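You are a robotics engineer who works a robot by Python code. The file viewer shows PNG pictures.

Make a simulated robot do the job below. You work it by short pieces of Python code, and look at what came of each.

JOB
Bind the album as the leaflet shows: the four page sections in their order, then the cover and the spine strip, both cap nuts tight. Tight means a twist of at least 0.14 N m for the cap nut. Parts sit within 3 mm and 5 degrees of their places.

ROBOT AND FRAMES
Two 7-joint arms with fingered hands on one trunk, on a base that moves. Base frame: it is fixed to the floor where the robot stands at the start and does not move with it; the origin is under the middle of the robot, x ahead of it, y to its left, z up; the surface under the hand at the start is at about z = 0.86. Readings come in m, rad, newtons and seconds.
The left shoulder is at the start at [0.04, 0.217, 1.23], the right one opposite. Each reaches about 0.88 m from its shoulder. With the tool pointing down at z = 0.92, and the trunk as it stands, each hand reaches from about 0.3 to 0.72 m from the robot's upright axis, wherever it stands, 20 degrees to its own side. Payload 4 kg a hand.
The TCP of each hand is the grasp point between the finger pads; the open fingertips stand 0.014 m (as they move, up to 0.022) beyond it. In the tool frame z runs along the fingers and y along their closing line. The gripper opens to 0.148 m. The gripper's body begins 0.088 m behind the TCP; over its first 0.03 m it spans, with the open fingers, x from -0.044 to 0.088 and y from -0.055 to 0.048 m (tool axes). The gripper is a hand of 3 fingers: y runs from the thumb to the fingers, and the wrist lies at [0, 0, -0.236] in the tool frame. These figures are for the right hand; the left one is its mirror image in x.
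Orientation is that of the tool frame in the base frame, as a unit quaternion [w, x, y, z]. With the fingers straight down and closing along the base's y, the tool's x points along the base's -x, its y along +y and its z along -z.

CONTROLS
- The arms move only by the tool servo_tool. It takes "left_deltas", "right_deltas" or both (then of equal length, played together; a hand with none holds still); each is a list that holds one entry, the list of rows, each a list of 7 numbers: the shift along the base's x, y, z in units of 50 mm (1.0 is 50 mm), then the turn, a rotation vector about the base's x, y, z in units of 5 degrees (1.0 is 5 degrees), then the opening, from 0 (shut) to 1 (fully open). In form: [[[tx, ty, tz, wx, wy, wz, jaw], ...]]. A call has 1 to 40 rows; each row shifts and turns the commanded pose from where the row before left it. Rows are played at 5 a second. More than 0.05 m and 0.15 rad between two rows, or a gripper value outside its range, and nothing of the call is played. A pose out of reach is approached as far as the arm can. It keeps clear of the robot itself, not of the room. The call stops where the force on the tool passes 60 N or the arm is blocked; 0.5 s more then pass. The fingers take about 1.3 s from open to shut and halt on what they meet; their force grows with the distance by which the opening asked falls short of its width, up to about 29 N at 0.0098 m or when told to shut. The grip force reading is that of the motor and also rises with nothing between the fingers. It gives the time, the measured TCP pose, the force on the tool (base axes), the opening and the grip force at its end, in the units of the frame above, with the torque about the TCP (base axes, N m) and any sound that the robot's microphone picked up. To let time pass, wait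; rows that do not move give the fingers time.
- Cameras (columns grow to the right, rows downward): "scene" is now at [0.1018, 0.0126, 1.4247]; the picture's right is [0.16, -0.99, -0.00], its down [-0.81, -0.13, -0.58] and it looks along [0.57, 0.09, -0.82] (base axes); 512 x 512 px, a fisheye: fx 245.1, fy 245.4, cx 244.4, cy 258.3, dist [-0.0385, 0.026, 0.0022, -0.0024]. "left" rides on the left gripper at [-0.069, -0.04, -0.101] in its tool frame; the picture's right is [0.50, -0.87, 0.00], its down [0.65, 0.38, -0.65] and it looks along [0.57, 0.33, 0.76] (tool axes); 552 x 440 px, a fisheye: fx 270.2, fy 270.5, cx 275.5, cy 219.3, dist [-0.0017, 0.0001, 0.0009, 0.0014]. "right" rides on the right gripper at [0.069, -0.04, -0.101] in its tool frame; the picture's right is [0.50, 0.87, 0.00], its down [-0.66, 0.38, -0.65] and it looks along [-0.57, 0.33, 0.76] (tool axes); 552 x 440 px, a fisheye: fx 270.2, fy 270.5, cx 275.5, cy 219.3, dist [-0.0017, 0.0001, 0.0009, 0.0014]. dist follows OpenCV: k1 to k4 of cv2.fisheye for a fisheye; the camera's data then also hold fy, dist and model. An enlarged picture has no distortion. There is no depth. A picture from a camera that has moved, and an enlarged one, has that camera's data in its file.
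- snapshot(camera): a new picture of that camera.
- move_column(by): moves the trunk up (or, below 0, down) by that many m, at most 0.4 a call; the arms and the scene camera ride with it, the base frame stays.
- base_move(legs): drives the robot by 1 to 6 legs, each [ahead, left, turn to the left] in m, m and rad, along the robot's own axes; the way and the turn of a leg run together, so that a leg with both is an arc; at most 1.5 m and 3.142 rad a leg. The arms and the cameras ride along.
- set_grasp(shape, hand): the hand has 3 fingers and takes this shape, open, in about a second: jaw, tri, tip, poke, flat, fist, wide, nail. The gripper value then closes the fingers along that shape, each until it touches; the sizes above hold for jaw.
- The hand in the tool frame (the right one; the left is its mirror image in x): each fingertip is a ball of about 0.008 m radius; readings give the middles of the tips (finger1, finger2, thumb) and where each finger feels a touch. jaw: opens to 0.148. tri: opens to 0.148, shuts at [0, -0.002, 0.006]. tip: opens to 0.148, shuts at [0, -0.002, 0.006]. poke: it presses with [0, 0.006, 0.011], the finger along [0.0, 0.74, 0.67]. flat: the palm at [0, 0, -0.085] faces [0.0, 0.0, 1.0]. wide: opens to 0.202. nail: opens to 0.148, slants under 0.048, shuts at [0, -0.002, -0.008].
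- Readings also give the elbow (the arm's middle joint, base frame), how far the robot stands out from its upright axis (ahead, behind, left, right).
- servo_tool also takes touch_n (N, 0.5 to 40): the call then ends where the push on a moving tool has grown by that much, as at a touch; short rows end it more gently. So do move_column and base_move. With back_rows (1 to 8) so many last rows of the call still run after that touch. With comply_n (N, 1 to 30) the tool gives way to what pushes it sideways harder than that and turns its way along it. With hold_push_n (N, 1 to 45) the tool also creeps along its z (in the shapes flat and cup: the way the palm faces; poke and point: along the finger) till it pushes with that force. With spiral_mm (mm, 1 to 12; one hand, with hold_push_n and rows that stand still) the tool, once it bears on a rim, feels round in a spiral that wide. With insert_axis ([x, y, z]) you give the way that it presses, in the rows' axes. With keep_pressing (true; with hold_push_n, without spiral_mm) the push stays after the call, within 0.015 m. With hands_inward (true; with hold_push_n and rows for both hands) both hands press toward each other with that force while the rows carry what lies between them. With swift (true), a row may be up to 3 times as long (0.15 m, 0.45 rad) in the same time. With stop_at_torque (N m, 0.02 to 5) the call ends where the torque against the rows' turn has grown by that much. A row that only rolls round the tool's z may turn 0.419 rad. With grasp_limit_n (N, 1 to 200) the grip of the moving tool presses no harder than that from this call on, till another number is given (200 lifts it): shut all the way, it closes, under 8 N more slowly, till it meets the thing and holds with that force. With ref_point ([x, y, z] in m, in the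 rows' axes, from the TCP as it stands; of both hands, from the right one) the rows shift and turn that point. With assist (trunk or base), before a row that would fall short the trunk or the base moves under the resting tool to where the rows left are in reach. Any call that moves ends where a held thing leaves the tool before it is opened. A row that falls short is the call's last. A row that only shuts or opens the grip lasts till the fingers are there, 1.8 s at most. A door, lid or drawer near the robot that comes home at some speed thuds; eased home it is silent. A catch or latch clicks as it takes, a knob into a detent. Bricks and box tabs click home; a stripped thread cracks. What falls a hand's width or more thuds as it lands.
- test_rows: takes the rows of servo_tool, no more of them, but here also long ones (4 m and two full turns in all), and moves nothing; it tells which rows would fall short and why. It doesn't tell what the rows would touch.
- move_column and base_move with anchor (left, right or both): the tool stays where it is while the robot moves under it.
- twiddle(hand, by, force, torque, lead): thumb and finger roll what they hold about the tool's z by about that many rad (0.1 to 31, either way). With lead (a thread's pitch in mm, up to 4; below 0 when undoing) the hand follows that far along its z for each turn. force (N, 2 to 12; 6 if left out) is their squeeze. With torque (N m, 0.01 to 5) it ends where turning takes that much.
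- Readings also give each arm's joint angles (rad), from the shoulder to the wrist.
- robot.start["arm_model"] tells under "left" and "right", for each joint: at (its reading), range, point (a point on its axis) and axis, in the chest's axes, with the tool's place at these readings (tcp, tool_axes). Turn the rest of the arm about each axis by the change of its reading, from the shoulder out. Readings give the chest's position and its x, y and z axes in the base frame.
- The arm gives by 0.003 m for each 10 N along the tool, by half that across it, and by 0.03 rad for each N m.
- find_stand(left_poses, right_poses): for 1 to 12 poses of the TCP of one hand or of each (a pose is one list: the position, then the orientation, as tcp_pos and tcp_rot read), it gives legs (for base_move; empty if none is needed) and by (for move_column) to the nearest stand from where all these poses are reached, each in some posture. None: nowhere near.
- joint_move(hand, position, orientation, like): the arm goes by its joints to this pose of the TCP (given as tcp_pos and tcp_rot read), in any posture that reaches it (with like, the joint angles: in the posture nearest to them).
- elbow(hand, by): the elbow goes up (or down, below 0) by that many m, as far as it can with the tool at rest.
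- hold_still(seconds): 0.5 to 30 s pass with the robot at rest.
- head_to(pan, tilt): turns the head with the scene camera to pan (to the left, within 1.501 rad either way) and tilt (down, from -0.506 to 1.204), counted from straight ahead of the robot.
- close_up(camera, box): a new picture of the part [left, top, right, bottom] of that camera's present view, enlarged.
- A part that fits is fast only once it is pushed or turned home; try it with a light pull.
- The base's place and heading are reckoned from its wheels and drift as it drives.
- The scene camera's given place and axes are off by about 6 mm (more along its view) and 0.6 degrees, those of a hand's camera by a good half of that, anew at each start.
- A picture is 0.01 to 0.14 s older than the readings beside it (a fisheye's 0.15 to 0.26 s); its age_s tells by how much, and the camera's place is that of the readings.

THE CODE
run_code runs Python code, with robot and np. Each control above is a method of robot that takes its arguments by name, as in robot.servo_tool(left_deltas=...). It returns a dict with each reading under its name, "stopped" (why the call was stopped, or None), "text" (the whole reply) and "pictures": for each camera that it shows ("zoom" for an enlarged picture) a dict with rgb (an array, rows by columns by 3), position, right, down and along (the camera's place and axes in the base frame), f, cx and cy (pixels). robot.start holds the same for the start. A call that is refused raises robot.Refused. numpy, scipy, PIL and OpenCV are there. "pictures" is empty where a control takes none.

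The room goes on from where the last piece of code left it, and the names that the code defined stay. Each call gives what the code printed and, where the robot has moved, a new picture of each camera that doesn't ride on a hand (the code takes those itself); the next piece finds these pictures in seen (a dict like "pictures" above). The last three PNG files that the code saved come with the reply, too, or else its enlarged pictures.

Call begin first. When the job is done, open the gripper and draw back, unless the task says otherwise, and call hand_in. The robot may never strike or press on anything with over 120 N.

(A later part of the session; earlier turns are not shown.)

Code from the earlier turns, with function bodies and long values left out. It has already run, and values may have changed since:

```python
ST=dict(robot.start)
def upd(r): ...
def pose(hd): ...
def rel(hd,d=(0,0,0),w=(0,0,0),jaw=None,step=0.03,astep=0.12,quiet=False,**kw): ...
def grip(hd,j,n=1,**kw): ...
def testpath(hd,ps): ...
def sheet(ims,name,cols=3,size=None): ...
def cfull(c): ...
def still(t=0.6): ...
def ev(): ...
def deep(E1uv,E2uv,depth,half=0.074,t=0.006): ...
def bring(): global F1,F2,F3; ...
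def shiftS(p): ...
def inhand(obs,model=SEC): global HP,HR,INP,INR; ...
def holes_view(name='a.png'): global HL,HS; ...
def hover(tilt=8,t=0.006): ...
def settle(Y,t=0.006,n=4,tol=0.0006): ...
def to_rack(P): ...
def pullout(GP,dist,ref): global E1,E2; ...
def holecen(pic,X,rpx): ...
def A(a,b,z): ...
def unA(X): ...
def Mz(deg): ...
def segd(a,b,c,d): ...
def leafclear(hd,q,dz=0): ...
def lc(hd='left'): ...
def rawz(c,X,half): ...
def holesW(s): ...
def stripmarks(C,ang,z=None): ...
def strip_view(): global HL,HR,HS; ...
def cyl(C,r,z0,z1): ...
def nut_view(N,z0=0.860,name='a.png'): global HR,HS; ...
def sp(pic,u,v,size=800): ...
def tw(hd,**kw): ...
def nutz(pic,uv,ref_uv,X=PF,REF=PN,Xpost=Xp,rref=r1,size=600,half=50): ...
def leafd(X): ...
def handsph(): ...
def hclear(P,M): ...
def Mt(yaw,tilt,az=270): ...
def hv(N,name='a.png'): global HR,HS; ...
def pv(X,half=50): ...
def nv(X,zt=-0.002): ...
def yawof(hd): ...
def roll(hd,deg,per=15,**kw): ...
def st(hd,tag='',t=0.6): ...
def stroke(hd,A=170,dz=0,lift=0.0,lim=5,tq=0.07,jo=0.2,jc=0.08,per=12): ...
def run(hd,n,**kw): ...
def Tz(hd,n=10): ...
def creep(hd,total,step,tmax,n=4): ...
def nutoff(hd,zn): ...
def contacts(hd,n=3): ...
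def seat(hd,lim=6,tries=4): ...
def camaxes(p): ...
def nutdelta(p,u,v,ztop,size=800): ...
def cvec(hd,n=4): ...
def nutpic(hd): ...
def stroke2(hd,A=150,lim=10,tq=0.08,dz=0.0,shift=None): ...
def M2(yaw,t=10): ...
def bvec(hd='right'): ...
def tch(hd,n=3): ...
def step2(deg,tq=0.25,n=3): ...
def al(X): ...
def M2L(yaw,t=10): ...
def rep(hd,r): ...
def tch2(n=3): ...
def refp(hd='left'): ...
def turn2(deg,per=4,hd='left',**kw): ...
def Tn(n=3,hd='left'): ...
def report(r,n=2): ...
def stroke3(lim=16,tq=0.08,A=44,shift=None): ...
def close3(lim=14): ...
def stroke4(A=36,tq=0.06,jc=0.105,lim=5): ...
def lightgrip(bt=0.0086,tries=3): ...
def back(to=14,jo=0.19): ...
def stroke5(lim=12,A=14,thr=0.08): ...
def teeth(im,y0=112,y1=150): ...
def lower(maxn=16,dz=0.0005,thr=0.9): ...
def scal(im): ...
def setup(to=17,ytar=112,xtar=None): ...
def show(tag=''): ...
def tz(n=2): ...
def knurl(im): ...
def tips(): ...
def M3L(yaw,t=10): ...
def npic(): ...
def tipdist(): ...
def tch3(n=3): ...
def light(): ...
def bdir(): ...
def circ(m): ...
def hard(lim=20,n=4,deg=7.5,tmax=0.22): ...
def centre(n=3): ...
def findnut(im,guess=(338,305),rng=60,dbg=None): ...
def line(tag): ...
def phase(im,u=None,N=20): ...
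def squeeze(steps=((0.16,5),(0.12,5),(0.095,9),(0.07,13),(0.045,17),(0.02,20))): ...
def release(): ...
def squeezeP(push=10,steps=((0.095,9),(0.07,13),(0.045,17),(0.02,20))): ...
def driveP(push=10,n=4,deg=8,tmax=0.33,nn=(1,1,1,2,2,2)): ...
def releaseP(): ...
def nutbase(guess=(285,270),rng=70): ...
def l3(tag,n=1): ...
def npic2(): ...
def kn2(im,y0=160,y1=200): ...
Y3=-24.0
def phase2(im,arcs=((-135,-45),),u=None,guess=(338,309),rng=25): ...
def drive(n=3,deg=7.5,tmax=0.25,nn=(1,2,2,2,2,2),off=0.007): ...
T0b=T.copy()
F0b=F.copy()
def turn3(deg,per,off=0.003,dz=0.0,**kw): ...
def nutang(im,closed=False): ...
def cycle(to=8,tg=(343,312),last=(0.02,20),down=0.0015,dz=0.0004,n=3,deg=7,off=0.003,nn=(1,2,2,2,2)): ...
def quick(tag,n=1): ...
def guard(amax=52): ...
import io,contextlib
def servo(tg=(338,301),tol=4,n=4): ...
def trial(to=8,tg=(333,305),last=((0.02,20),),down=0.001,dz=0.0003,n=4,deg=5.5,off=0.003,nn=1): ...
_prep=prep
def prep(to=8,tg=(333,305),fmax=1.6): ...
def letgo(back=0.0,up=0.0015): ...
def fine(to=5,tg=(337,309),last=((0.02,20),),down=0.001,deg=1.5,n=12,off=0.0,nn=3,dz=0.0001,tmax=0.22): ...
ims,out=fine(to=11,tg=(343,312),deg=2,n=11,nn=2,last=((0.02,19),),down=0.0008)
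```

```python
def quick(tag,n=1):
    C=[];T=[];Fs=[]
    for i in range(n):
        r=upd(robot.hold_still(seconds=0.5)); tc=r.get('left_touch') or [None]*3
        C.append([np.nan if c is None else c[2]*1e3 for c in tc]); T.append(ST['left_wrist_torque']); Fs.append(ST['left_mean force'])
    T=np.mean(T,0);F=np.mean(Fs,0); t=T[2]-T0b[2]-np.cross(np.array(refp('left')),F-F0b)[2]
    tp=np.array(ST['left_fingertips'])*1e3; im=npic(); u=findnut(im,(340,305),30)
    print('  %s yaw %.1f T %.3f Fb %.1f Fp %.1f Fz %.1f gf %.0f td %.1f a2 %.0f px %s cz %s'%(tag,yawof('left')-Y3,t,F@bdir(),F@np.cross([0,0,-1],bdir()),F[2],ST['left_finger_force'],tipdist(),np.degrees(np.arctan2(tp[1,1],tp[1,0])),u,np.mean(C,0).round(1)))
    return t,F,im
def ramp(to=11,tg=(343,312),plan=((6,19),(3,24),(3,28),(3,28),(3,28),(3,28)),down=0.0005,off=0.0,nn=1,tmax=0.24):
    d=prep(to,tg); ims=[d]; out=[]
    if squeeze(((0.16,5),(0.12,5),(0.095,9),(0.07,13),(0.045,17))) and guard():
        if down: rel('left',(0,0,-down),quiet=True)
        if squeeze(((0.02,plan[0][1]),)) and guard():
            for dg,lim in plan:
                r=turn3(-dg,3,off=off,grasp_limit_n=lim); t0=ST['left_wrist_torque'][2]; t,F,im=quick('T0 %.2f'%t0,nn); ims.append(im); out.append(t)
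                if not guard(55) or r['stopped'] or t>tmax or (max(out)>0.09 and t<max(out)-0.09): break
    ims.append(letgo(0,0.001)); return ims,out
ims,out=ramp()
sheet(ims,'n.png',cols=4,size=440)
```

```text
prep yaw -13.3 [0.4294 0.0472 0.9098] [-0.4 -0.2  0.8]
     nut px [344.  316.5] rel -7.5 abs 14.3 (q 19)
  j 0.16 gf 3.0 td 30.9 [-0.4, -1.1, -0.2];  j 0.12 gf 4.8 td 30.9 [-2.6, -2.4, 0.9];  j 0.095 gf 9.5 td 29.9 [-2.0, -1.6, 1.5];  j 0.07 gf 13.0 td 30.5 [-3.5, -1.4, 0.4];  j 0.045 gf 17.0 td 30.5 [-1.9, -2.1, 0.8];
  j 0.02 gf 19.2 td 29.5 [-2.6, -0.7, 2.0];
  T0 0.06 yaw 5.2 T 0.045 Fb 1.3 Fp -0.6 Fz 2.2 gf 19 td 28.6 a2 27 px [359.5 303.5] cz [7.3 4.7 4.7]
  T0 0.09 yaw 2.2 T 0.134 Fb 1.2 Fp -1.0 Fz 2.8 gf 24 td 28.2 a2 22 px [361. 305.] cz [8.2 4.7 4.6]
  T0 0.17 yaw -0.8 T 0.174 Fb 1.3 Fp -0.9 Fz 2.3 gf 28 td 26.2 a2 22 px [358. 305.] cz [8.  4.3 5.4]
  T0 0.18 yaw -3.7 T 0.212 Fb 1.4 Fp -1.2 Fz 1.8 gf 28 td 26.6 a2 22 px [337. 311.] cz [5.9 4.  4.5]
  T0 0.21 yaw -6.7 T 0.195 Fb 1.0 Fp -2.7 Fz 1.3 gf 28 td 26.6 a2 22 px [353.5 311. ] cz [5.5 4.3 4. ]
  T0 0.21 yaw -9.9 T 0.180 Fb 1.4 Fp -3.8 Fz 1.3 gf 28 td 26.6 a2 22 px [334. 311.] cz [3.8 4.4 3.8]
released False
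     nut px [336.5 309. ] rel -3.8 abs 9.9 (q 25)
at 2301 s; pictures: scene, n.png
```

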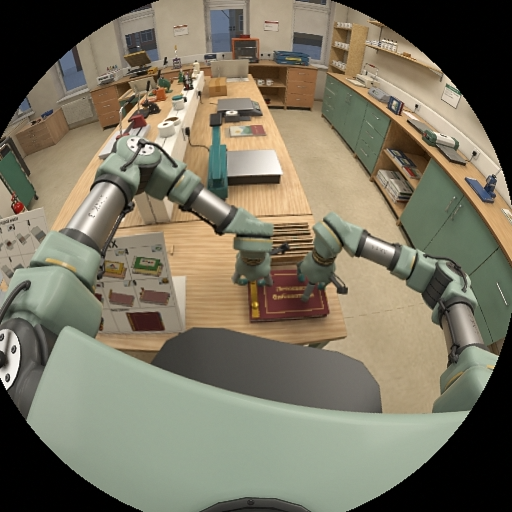

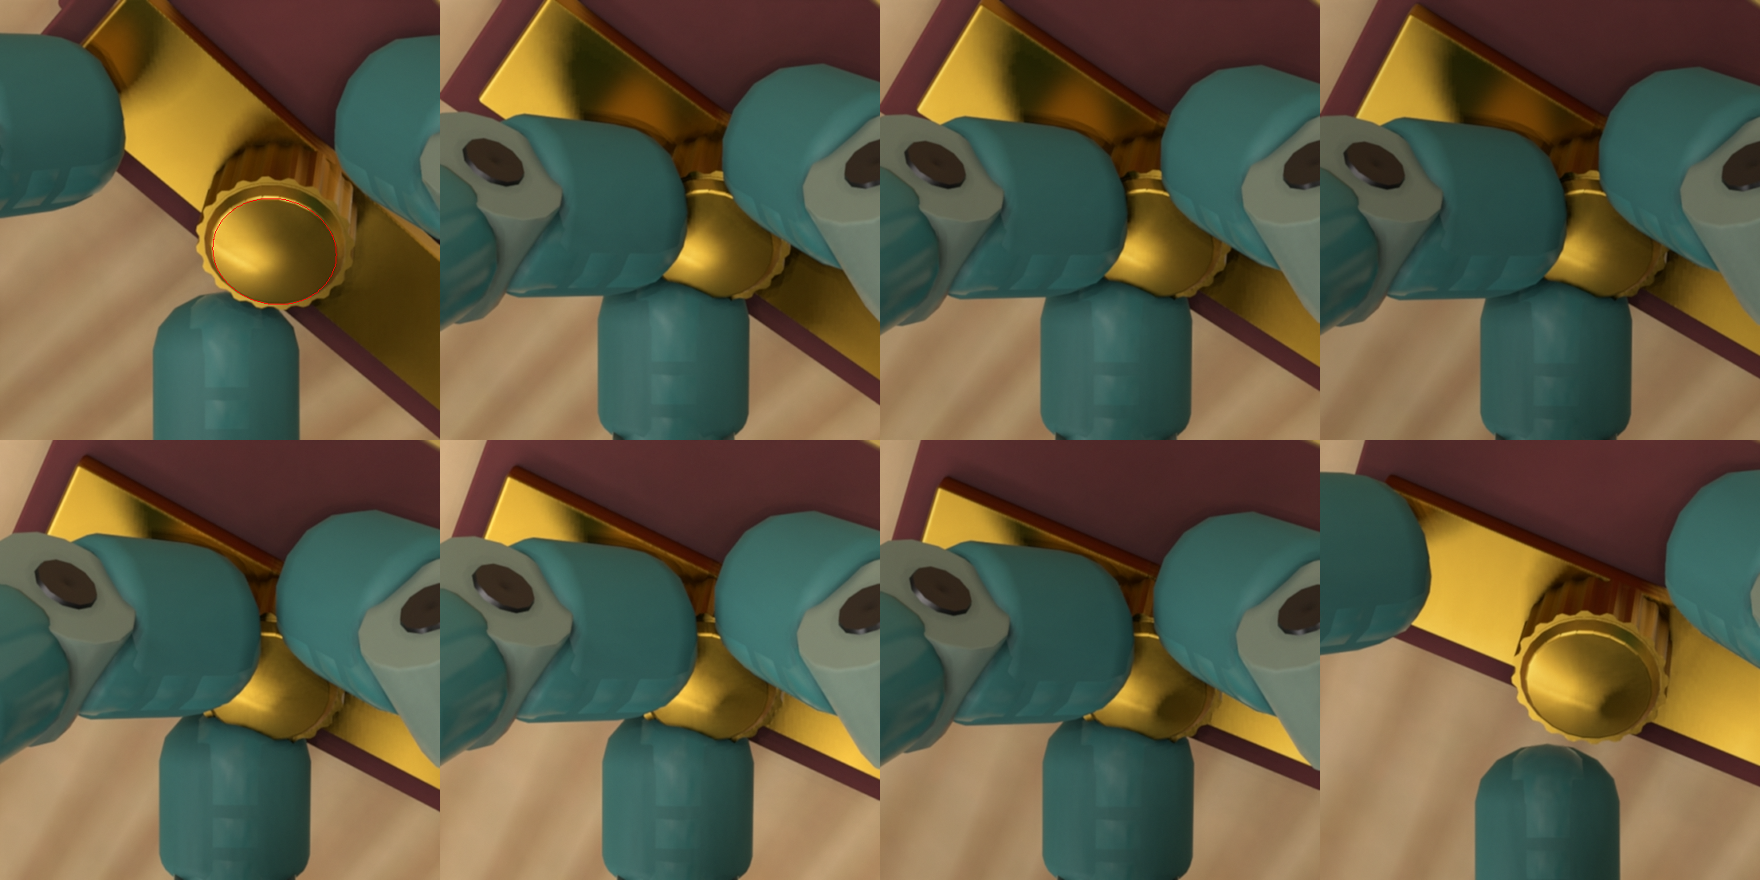

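```python
grip('left',0.21,n=1,quiet=True); rel('left',(0,0,0.025),step=0.008,quiet=True); turn2(Y3+11-yawof('left'),per=6)
P,M=pose('left'); FARP=np.array([0.4275,0.047,0.909]); ya2=np.radians(Y3+30); B=np.array([np.cos(ya2),np.sin(ya2),0]); NEARP=FARP-0.08*B; print(NEARP)
testpath('left',[(NEARP+[0,0,0.025],M),(NEARP,M),(NEARP,M3L(Y3-12))])
for k in range(4):
    rel('left',(NEARP+[0,0,0.025]-P)/4,step=0.01,quiet=True,touch_n=4); c=lc()
    if min(c)<0.085: break
st('left')
sheet([npic(),robot.snapshot(camera='left')['pictures']['left'],robot.close_up(camera='scene',box=[200,190,360,350])['pictures']['zoom']],'n.png',cols=3)
```

```text
[0.3479 0.0386 0.909 ]
3 every row is in reach
left fingertips at the last pose, as now bent (base frame): [[0.371, 0.036, 0.909], [0.34, 0.06, 0.902], [0.336, 0.02, 0.902]]
  clear upper/fore/hand [0.19, 0.155, 0.208] elbow [0.414, 0.2682, 1.3157] [1.56, 0.325, -2.142, 1.941, -2.356, 1.36, -0.215]
  clear upper/fore/hand [0.187, 0.158, 0.208] elbow [0.4167, 0.2609, 1.3102] [1.553, 0.307, -2.143, 1.997, -2.395, 1.391, -0.15]
  clear upper/fore/hand [0.184, 0.159, 0.205] elbow [0.4165, 0.2557, 1.3085] [1.545, 0.29, -2.147, 2.051, -2.433, 1.424, -0.087]
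  clear upper/fore/hand [0.181, 0.162, 0.204] elbow [0.417, 0.2477, 1.3057] [1.534, 0.264, -2.147, 2.103, -2.471, 1.461, -0.024]
 p [0.3474 0.0394 0.9355] yaw -12.9 F [-0.27, 0.36, -0.17] Tz -0.01 w 0.0316 gf 0.1 touch None j7 -0.024
at 2311 s; pictures: scene, n.png
```

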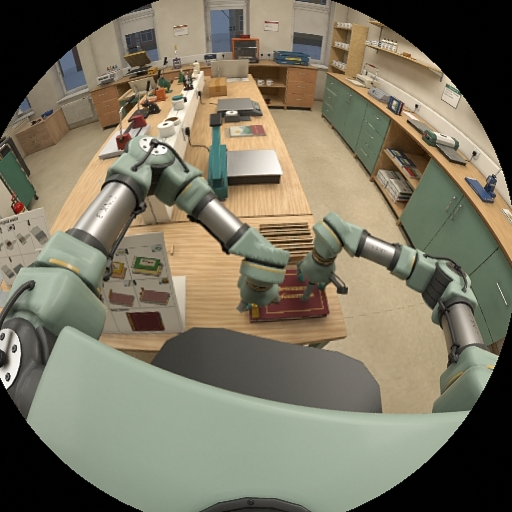

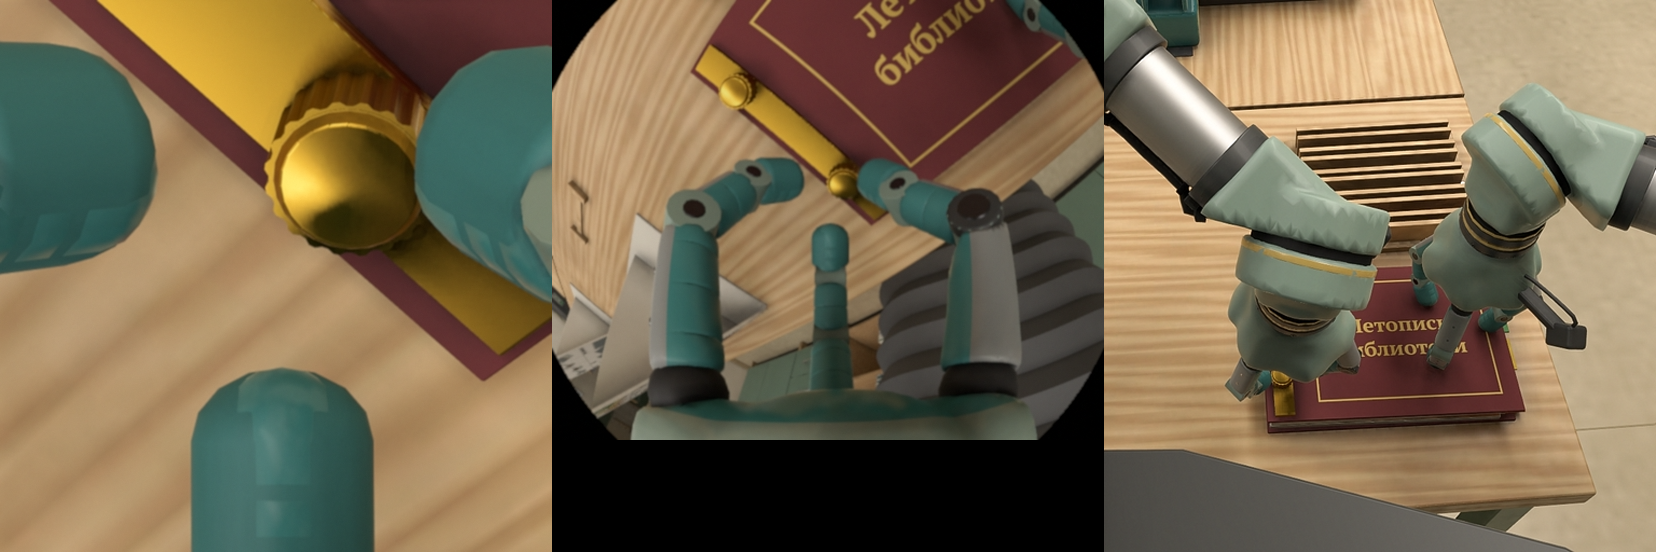

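```python
rel('left',(0,0,0.918-pose('left')[0][2]),step=0.005,touch_n=3,quiet=True); servo((343,255),tol=7,n=3)
rel('left',(0,0,0.912-pose('left')[0][2]),step=0.003,touch_n=3,quiet=True); st('left')
ims,out=ramp(); lc()
sheet(ims,'n.png',cols=4,size=440)
```

```text
p [0.3491 0.0387 0.9124] yaw -12.9 F [-0.24, -0.2, 0.04] Tz -0.01 w 0.0316 gf 0.0 touch None j7 -0.021 
prep yaw -13.0 [0.3503 0.0396 0.9093] [ 0.4 -0.  -0.1]
     nut px [342.5 312. ] rel -8.0 abs 15.0 (q 26)
  j 0.16 gf 3.2 td 32.9 [0.1, -0.1, 1.0];  j 0.12 gf 5.6 td 29.8 [-1.4, 0.1, 0.9];  j 0.095 gf 9.4 td 28.6 [-0.7, -0.8, 1.5];  j 0.07 gf 9.2 td 28.6 [-0.2, -1.4, 1.3];  j 0.045 gf 12.0 td 28.6 [-0.6, -1.1, 1.1];
  j 0.02 gf 13.4 td 27.4 [0.1, -0.2, 1.4];
  T0 0.07 yaw 5.0 T 0.058 Fb -3.1 Fp -0.1 Fz 3.0 gf 19 td 28.4 a2 31 px [356.5 311. ] cz [3.8 5.1 5.6]
  T0 0.08 yaw 2.0 T 0.080 Fb -2.4 Fp 0.3 Fz 2.4 gf 24 td 28.4 a2 31 px [361. 311.] cz [5.1 5.2 5.4]
  T0 0.10 yaw -1.1 T 0.104 Fb -2.5 Fp -0.8 Fz 1.8 gf 28 td 27.2 a2 34 px [362.5 317. ] cz [4.9 4.1 4.9]
  T0 0.07 yaw -4.1 T 0.114 Fb -2.0 Fp 1.2 Fz 2.6 gf 28 td 27.2 a2 34 px [362.5 317. ] cz [3.1 3.6 4.5]
  T0 0.10 yaw -7.0 T 0.125 Fb -2.2 Fp -0.6 Fz 2.7 gf 28 td 27.6 a2 29 px [368.5 315.5] cz [4.5 3.6 5.5]
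  T0 0.09 yaw -10.3 T 0.086 Fb -2.4 Fp -0.5 Fz 2.7 gf 28 td 26.6 a2 32 px [367.  315.5] cz [3.9 4.  4.9]
released False
     nut px [339.5 312. ] rel 7.7 abs 17.8 (q 32)
  clear upper/fore/hand [0.179, 0.153, 0.204] elbow [0.4144, 0.2451, 1.3012] [1.531, 0.258, -2.246, 2.084, -2.522, 1.3, -0.281]
at 2346 s; pictures: scene, n.png
```

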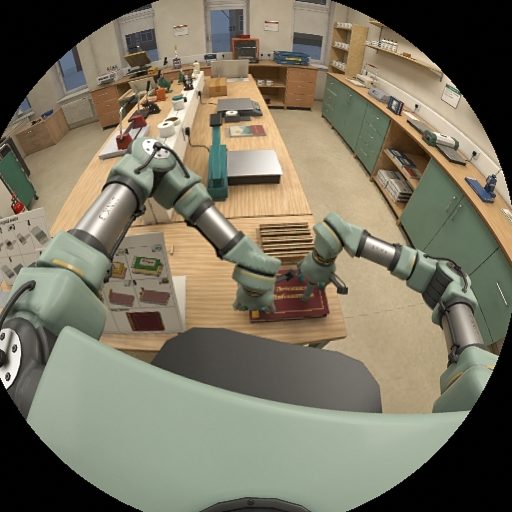

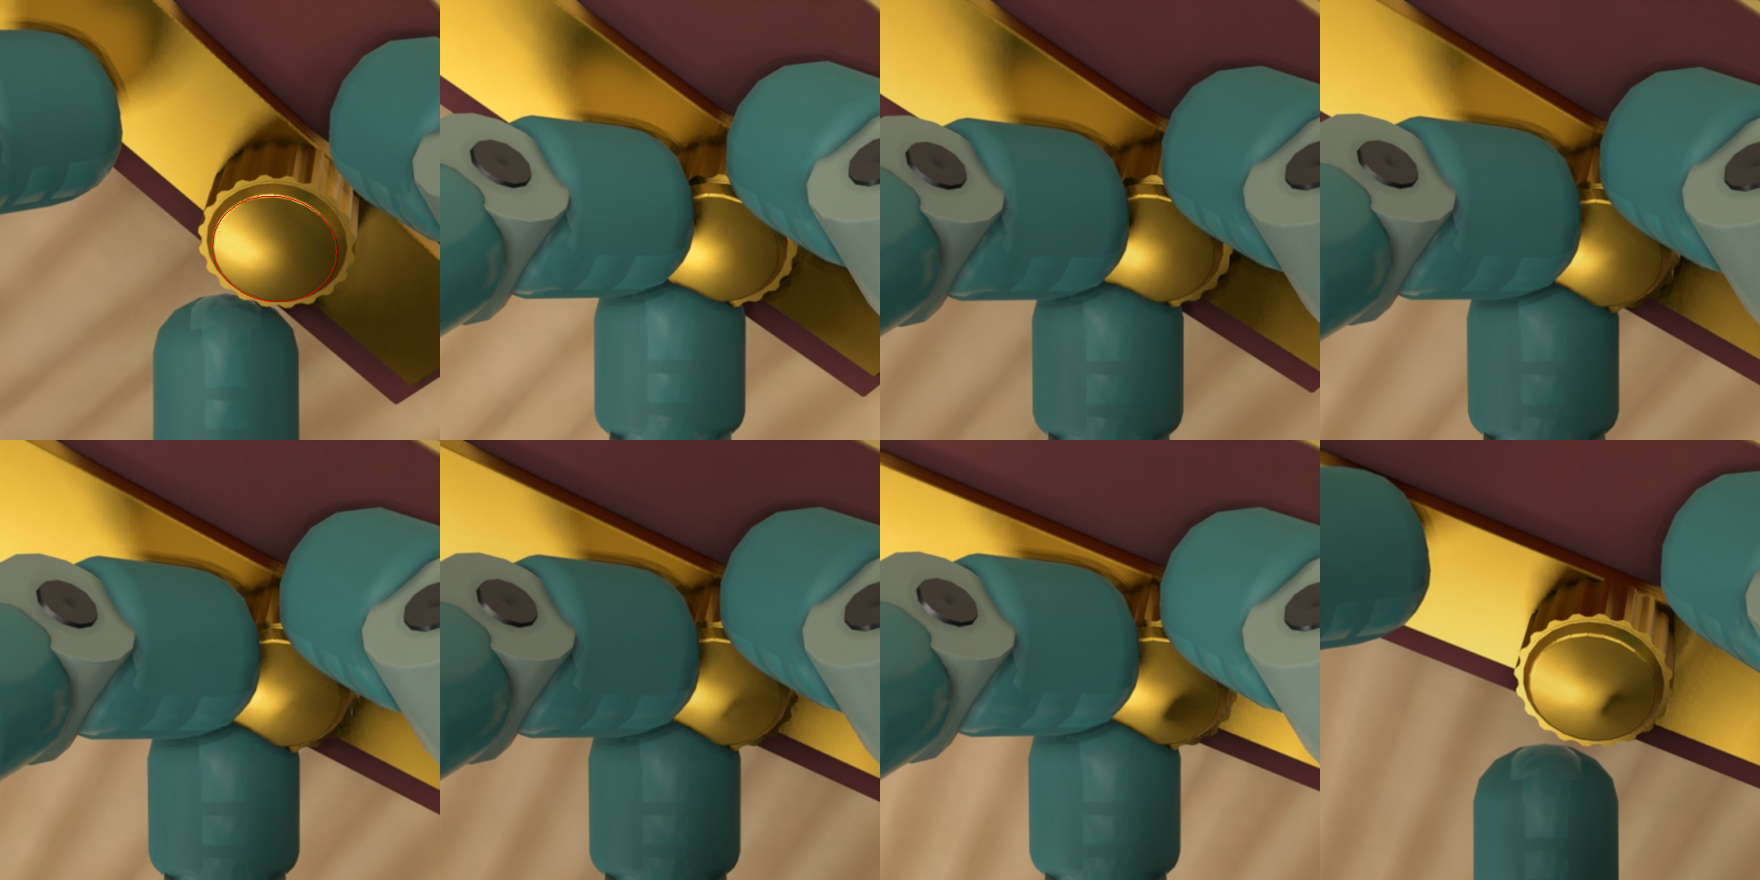

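```python
allim=[]
for i in range(3):
    ims,out=ramp(tg=(341,311),tmax=0.23); allim+=[ims[0],ims[min(2,len(ims)-1)],ims[-2],ims[-1]]; print('==',np.round(out,3))
    if len(out)>=4 and np.mean(sorted(out)[-3:])>0.185: break
sheet(allim,'n.png',cols=4,size=400)
```

```text
prep yaw -13.1 [0.3486 0.04   0.9102] [-0.5  0.4  2. ]
     nut px [341.  310.5] rel 9.6 abs 17.3 (q 25)
  j 0.16 gf 4.9 td 31.6 [-1.0, -1.6, -0.8];  j 0.12 gf 5.5 td 32.2 [-2.2, -0.8, 0.9];  j 0.095 gf 8.9 td 28.6 [-2.5, -1.3, 0.2];  j 0.07 gf 13.2 td 28.6 [-2.9, -2.2, 2.4];  j 0.045 gf 17.5 td 28.4 [-1.7, -1.8, 2.4];
  j 0.02 gf 19.4 td 28.4 [-1.4, -1.3, 2.9];
  T0 0.06 yaw 5.2 T 0.086 Fb 0.9 Fp -0.5 Fz 4.1 gf 19 td 28.0 a2 26 px [343.  303.5] cz [6.7 5.2 4.8]
  T0 0.11 yaw 2.4 T 0.125 Fb 1.3 Fp -0.6 Fz 2.0 gf 24 td 26.6 a2 26 px [352.  303.5] cz [7.3 5.3 4.6]
  T0 0.13 yaw -0.8 T 0.135 Fb 1.6 Fp -0.6 Fz 4.5 gf 29 td 27.6 a2 30 px [350.5 302. ] cz [8.1 4.9 4.3]
  T0 0.09 yaw -3.5 T 0.126 Fb 1.8 Fp -0.5 Fz 4.7 gf 28 td 27.6 a2 30 px [349. 302.] cz [7.5 4.2 4. ]
  T0 0.14 yaw -6.8 T 0.133 Fb 1.0 Fp -1.1 Fz 2.3 gf 28 td 26.8 a2 30 px [329.5 305. ] cz [7.8 4.2 3.3]
  T0 0.14 yaw -9.8 T 0.131 Fb 1.1 Fp -1.4 Fz 1.7 gf 28 td 26.8 a2 30 px [328.  303.5] cz [7.3 4.3 4.3]
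released False
     nut px [329. 303.] rel 3.3 abs 2.7 (q 35)
== [0.086 0.125 0.135 0.126 0.133 0.131]
prep yaw -13.2 [0.3515 0.0401 0.9097] [0.  0.  0.6]
     nut px [342.5 312. ] rel 7.3 abs 19.5 (q 26)
  j 0.16 gf 4.3 td 30.2 [-1.0, -0.8, 0.1];  j 0.12 gf 5.2 td 30.4 [-0.9, 0.1, 0.7];  j 0.095 gf 8.6 td 29.4 [-0.4, -0.1, 1.5];  j 0.07 gf 9.1 td 29.4 [-1.2, 0.1, 2.4];  j 0.045 gf 14.7 td 28.9 [0.6, -0.1, 1.3];
  j 0.02 gf 17.0 td 29.1 [-0.4, -0.1, 1.1];
  T0 0.06 yaw 5.1 T 0.105 Fb -1.1 Fp -0.8 Fz 2.3 gf 18 td 28.4 a2 30 px [352. 314.] cz [3.6 5.  4.6]
  T0 0.03 yaw 2.1 T 0.083 Fb -1.7 Fp -1.1 Fz 2.6 gf 24 td 28.0 a2 30 px [358.  309.5] cz [5.4 4.5 5.1]
  T0 0.06 yaw -1.0 T 0.086 Fb 0.2 Fp -0.5 Fz 1.8 gf 28 td 27.8 a2 26 px [358. 305.] cz [6.4 4.2 5.2]
  T0 0.08 yaw -4.0 T 0.110 Fb 1.0 Fp 0.3 Fz 2.5 gf 28 td 27.8 a2 26 px [358. 308.] cz [8.2 4.3 5.5]
  T0 0.13 yaw -6.5 T 0.105 Fb 1.1 Fp -0.7 Fz 1.7 gf 28 td 27.8 a2 26 px [356.5 305. ] cz [8.6 4.2 4.8]
  T0 0.13 yaw -9.8 T 0.116 Fb 1.4 Fp -0.6 Fz 2.0 gf 28 td 27.8 a2 26 px [344.5 303.5] cz [8.5 4.1 4.6]
released False
     nut px [338. 309.] rel 9.9 abs 16.3 (q 30)
== [0.105 0.083 0.086 0.11  0.105 0.116]
prep yaw -13.6 [0.3497 0.0391 0.9105] [ 0.1 -0.2  0.7]
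     nut px [336.5 312. ] rel -6.9 abs 13.3 (q 28)
  j 0.16 gf 2.0 td 31.3 [-1.2, -1.3, 0.5];  j 0.12 gf 2.5 td 31.1 [-0.6, -0.4, 0.6];  j 0.095 gf 4.9 td 31.1 [-1.6, -0.6, -0.2];  j 0.07 gf 9.3 td 30.5 [-0.9, -0.3, 0.4];  j 0.045 gf 11.5 td 30.5 [1.0, -0.1, 0.8];
  j 0.02 gf 13.3 td 30.5 [-0.4, -0.2, 1.8];
  T0 0.05 yaw 4.6 T 0.054 Fb -1.5 Fp -1.0 Fz 2.4 gf 19 td 28.6 a2 32 px [355. 314.] cz [3.9 4.9 4.7]
  T0 0.05 yaw 1.9 T 0.100 Fb -2.7 Fp -1.7 Fz 2.4 gf 24 td 27.5 a2 32 px [365.5 315.5] cz [3.3 5.2 5.2]
  T0 0.17 yaw -0.8 T 0.172 Fb -2.3 Fp -1.3 Fz 1.8 gf 28 td 27.5 a2 32 px [359.5 318.5] cz [3.7 4.7 5. ]
  T0 0.12 yaw -4.1 T 0.163 Fb -2.0 Fp -1.1 Fz 2.5 gf 28 td 27.5 a2 32 px [358. 317.] cz [5.7 4.9 5.1]
  T0 0.17 yaw -7.2 T 0.154 Fb -1.1 Fp -2.9 Fz 2.2 gf 28 td 27.5 a2 27 px [355. 314.] cz [6.8 5.3 4.8]
  T0 0.15 yaw -10.2 T 0.127 Fb -0.9 Fp -2.4 Fz 2.2 gf 28 td 27.5 a2 27 px [361.  315.5] cz [7.1 4.1 4.1]
released False
     nut px [342.5 312. ] rel 1.3 abs 4.2 (q 33)
== [0.054 0.1   0.172 0.163 0.154 0.127]
at 2448 s; pictures: scene, n.png
```

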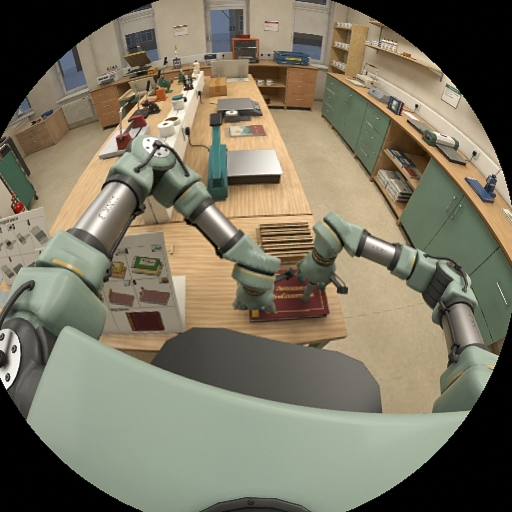

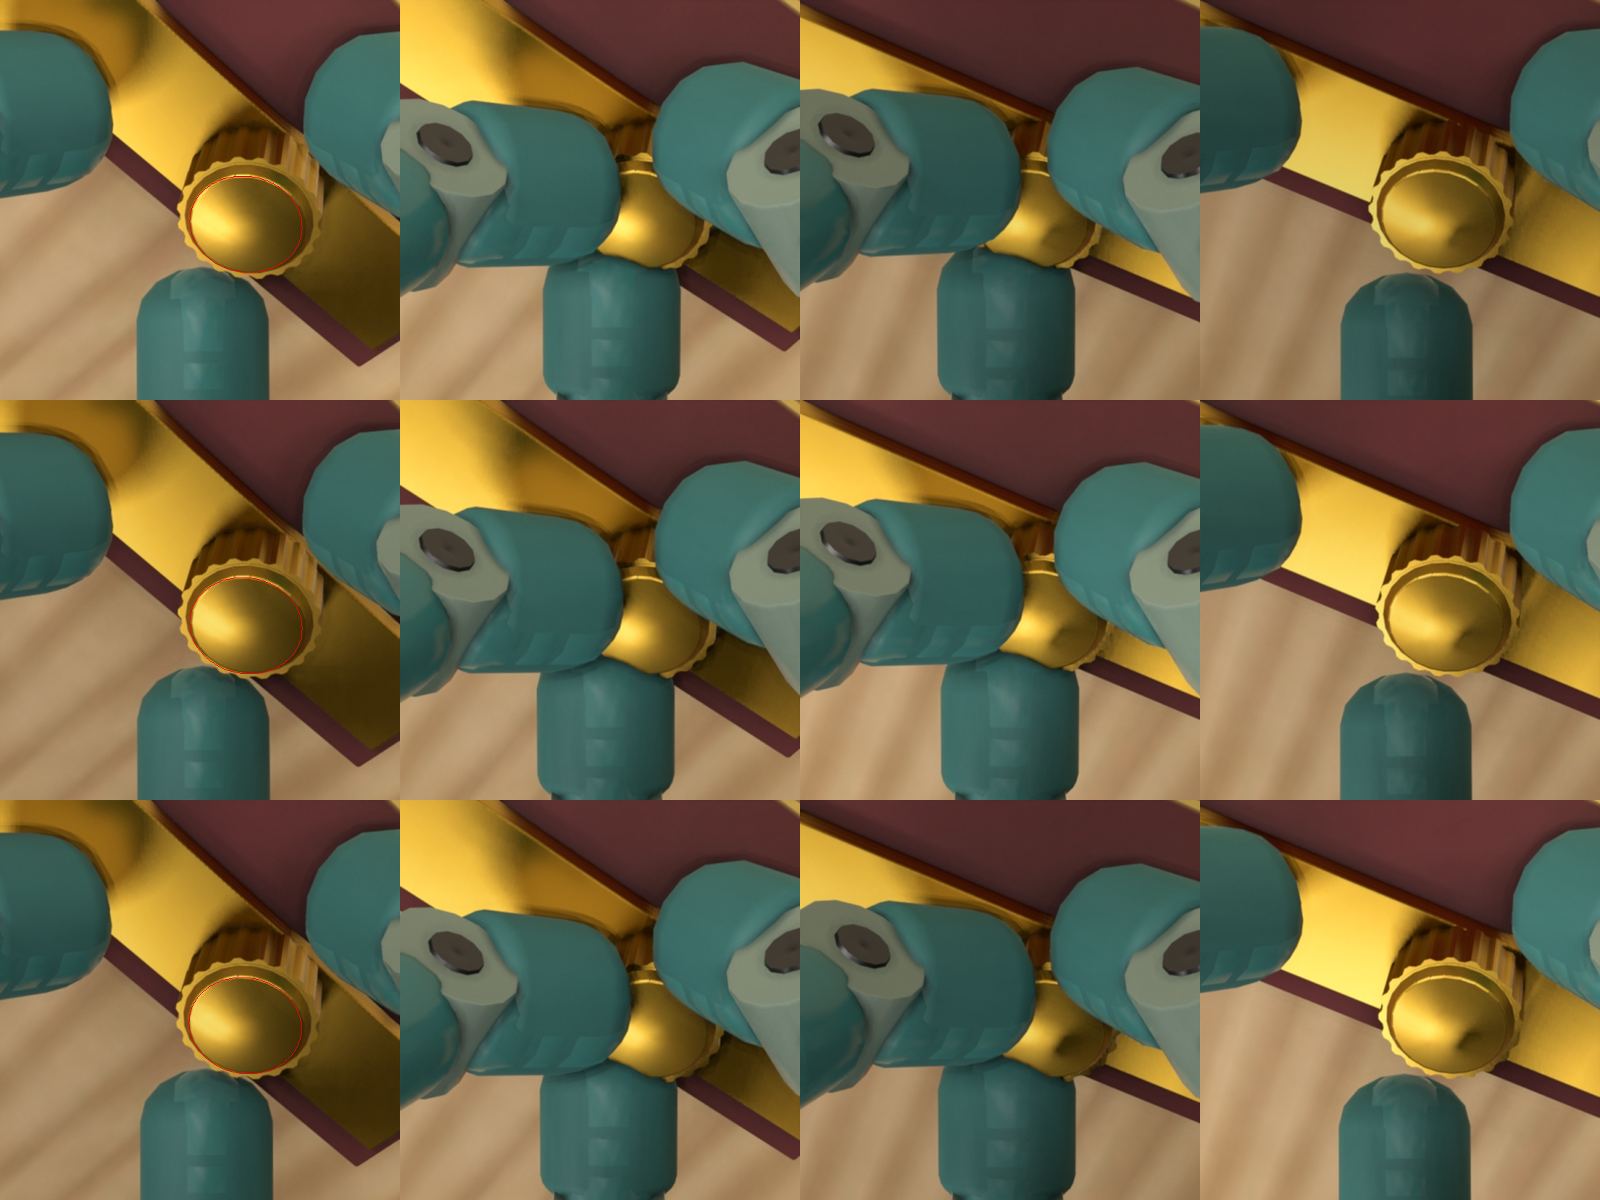

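```python
allim=[]
for i in range(3):
    ims,out=ramp(tg=(341,311),tmax=0.24,nn=2); allim+=[ims[0],ims[min(2,len(ims)-1)],ims[-2],ims[-1]]; z,F=Tn(6); print('==',np.round(out,3),'zero %.3f'%z,F.round(1))
    if len(out)>=4 and np.mean(sorted(out)[-3:])-z>0.185: break
sheet(allim,'n.png',cols=4,size=400)
```

```text
prep yaw -13.4 [0.3503 0.0404 0.9094] [-0.3 -0.   1.8]
     nut px [339.5 309. ] rel 5.3 abs 1.4 (q 24)
  j 0.16 gf 4.4 td 31.6 [-0.4, -0.9, 0.4];  j 0.12 gf 4.7 td 31.8 [-1.4, -0.5, -0.5];  j 0.095 gf 8.9 td 30.9 [-1.9, -1.4, 0.1];  j 0.07 gf 13.5 td 29.5 [-1.5, -1.1, 1.2];  j 0.045 gf 16.9 td 28.1 [-1.8, -0.8, 2.2];
  j 0.02 gf 18.8 td 28.1 [-3.8, -0.8, 1.9];
  T0 0.06 yaw 5.4 T 0.103 Fb 1.8 Fp -0.1 Fz 4.6 gf 19 td 28.6 a2 28 px [350.5 302. ] cz [6.2 4.8 5. ]
  T0 0.06 yaw 2.2 T 0.023 Fb -3.7 Fp -4.2 Fz 10.4 gf 11 td 16.0 a2 90 px [358.  315.5] cz [nan 5.2 8.8]
released True
     nut px [348.5 318. ] rel -5.3 abs 3.3 (q 15)
== [0.103 0.023] zero 0.005 [-0.1  0.1 -0. ]
prep yaw -13.0 [0.3511 0.0399 0.9094] [0.  0.4 0.1]
     nut px [339.5 312. ] rel 5.8 abs 1.2 (q 25)
  j 0.16 gf 4.5 td 32.4 [-0.7, -0.5, -0.4];  j 0.12 gf 4.7 td 31.1 [-2.6, -0.6, -0.3];  j 0.095 gf 6.2 td 28.7 [-1.3, -0.7, 0.9];  j 0.07 gf 9.6 td 28.7 [-1.9, -0.4, 1.0];  j 0.045 gf 11.7 td 28.4 [-2.2, -0.6, 1.3];
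  j 0.02 gf 19.1 td 28.4 [-0.2, -1.3, 3.3];
  T0 0.05 yaw 5.0 T 0.096 Fb 0.4 Fp -0.5 Fz 3.0 gf 19 td 27.8 a2 23 px [349.  303.5] cz [8. 5. 5.]
  T0 0.14 yaw 2.4 T 0.142 Fb 0.9 Fp -0.2 Fz 2.1 gf 24 td 27.1 a2 25 px [346.  303.5] cz [8.4 5.1 5.4]
  T0 0.16 yaw -1.0 T 0.154 Fb 1.5 Fp -0.8 Fz 2.2 gf 28 td 28.2 a2 28 px [338.5 308. ] cz [8.1 4.8 3.9]
  T0 0.12 yaw -3.7 T 0.141 Fb 1.1 Fp -0.5 Fz 2.0 gf 28 td 27.2 a2 28 px [349.  306.5] cz [7.8 5.6 4.3]
  T0 0.16 yaw -6.7 T 0.119 Fb 1.4 Fp -1.0 Fz 1.7 gf 28 td 26.6 a2 25 px [335.5 308. ] cz [7.7 4.8 4.1]
  T0 0.18 yaw -10.1 T 0.134 Fb 0.4 Fp -2.9 Fz 1.7 gf 28 td 26.6 a2 25 px [337.  306.5] cz [8.6 4.7 4. ]
released False
     nut px [327.5 303. ] rel 9.8 abs 16.1 (q 30)
== [0.096 0.142 0.154 0.141 0.119 0.134] zero 0.005 [-0.2  0.1  1.5]
prep yaw -13.3 [0.351  0.0395 0.9098] [-0.2 -0.2  1.7]
     nut px [339.5 312. ] rel -5.8 abs 12.6 (q 22)
  j 0.16 gf 4.7 td 31.4 [-0.3, -1.2, 0.0];  j 0.12 gf 4.7 td 30.1 [-2.3, -0.2, 0.1];  j 0.095 gf 7.6 td 29.7 [-2.1, -0.7, 0.3];  j 0.07 gf 10.8 td 29.7 [-1.9, -0.6, 1.4];  j 0.045 gf 13.6 td 29.1 [-0.6, -1.0, 0.7];
  j 0.02 gf 17.2 td 29.0 [-2.3, -0.8, 1.9];
  T0 0.01 yaw 5.1 T 0.013 Fb 1.0 Fp -0.2 Fz 2.6 gf 19 td 27.4 a2 29 px [347.5 302. ] cz [6.7 4.  5.2]
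  T0 0.07 yaw 2.5 T 0.117 Fb 1.5 Fp -0.3 Fz 2.2 gf 24 td 27.0 a2 27 px [347.5 300.5] cz [7.4 3.9 5.4]
  T0 0.12 yaw -0.8 T 0.167 Fb 2.0 Fp -0.3 Fz 2.0 gf 28 td 28.5 a2 25 px [358.  303.5] cz [7.2 3.6 3.6]
  T0 0.16 yaw -3.7 T 0.153 Fb 1.3 Fp -0.1 Fz 4.2 gf 28 td 27.8 a2 28 px [346.  300.5] cz [7.6 4.  4.1]
  T0 0.15 yaw -6.6 T 0.095 Fb 3.0 Fp -0.6 Fz 4.8 gf 28 td 26.2 a2 36 px [335.5 285.5] cz [8.6 6.1 4.8]
  T0 0.07 yaw -10.2 T 0.042 Fb 5.3 Fp -1.4 Fz 10.5 gf 28 td 21.5 a2 36 px [340. 284.] cz [11.  10.   8.7]
released True
     nut px [315.5 276. ] rel -2.0 abs 7.7 (q 36)
== [0.013 0.117 0.167 0.153 0.095 0.042] zero 0.015 [-0.   0.  -0.1]
at 2578 s; pictures: scene, n.png
```

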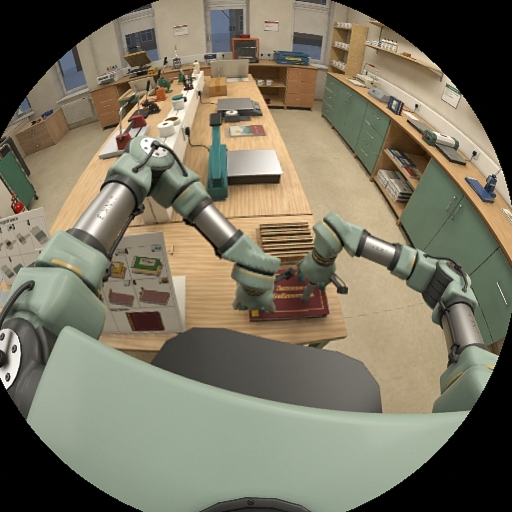

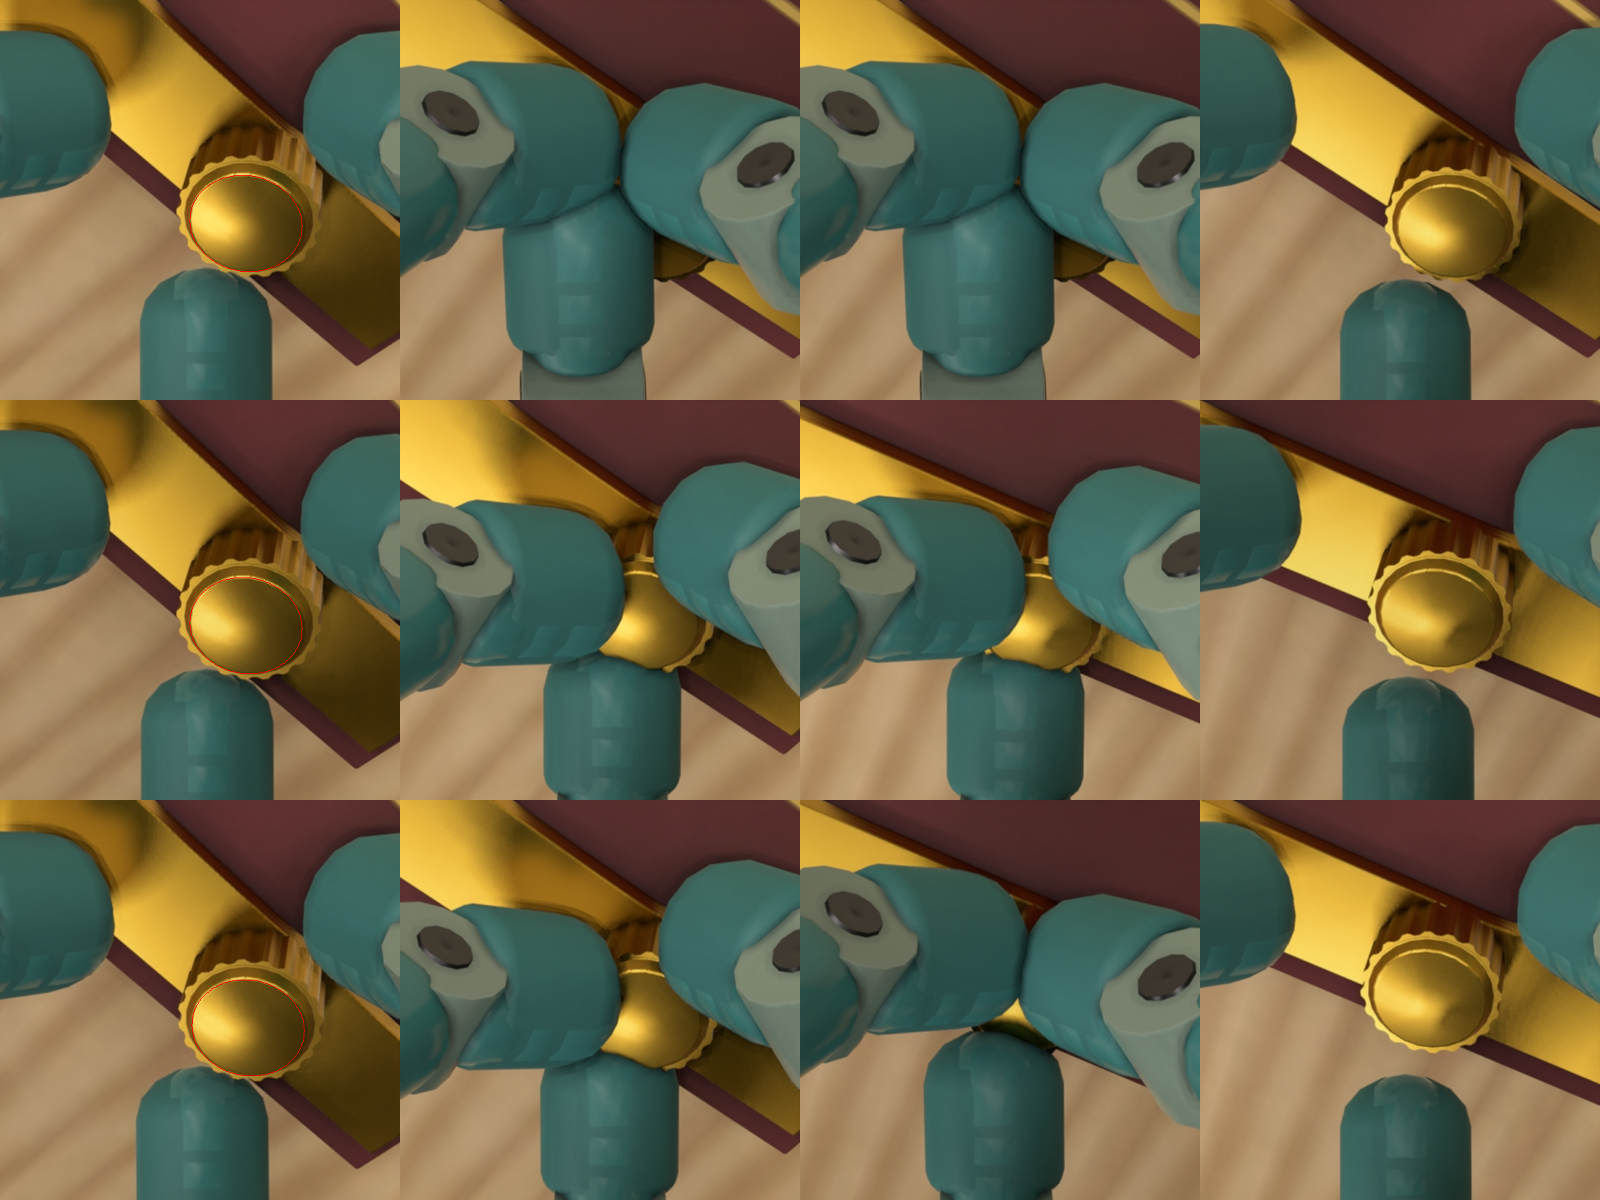

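```python
def brief(n,tg=(342,312),stop=0.2,nn=1,**kw):
    allim=[]
    for i in range(n):
        buf=io.StringIO()
        with contextlib.redirect_stdout(buf): ims,out=ramp(tg=tg,tmax=0.26,nn=nn,**kw)
        L=buf.getvalue().split('\n'); print('\n'.join(l for l in L if l and not l.startswith('  j')))
        allim+=[ims[0],ims[min(2,len(ims)-1)],ims[-2],ims[-1]]
        if len(out)>=4 and np.mean(sorted(out)[-3:])>stop: break
    sheet(allim,'n.png',cols=8,size=225)
brief(4)
```

```text
prep yaw -13.0 [0.3521 0.0407 0.9095] [ 0.1  0.  -0. ]
     nut px [338.  313.5] rel 3.8 abs 3.2 (q 26)
  T0 0.07 yaw 5.4 T 0.052 Fb -2.9 Fp -1.4 Fz 2.1 gf 19 td 28.3 a2 29 px [358. 317.] cz [3.6 5.8 4.5]
  T0 0.12 yaw 2.7 T 0.110 Fb -3.3 Fp -1.8 Fz 2.4 gf 24 td 28.3 a2 29 px [364.  318.5] cz [5.2 4.7 5.4]
  T0 0.18 yaw -0.3 T 0.170 Fb -3.8 Fp -1.6 Fz 2.0 gf 28 td 28.0 a2 26 px [362.5 320. ] cz [6.5 4.1 4.2]
  T0 0.16 yaw -3.4 T 0.151 Fb -3.4 Fp -1.6 Fz 2.4 gf 28 td 28.4 a2 27 px [359.5 318.5] cz [4.6 5.3 4.2]
  T0 0.17 yaw -6.6 T 0.162 Fb -2.2 Fp -1.3 Fz 1.7 gf 28 td 27.4 a2 30 px [361.  318.5] cz [4.  4.5 4.4]
  T0 0.18 yaw -9.4 T 0.196 Fb -2.7 Fp -0.4 Fz 2.8 gf 28 td 27.4 a2 30 px [365.5 320. ] cz [6.5 5.1 4.4]
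released False
     nut px [348.5 315. ] rel -6.8 abs 13.4 (q 36)
Traceback (most recent call last):
  File "code244", line 10, in <module>
    brief(4)
    ~~~~~^^^
  File "code244", line 5, in brief
    with contextlib.redirect_stdout(buf): ims,out=ramp(tg=tg,tmax=0.26,nn=nn,**kw)
                                                  ~~~~^^^^^^^^^^^^^^^^^^^^^^^^^^^^
  File "code239", line 11, in ramp
    d=prep(to,tg); ims=[d]; out=[]
  File "code236", line 4, in prep
    assert tipdist()>39, tipdist()
           ^^^^^^^^^^^^
AssertionError: 38.65979824054957
at 2618 s; pictures: scene, 4319_zoom.png, 4322_zoom.png, 4325_zoom.png
```

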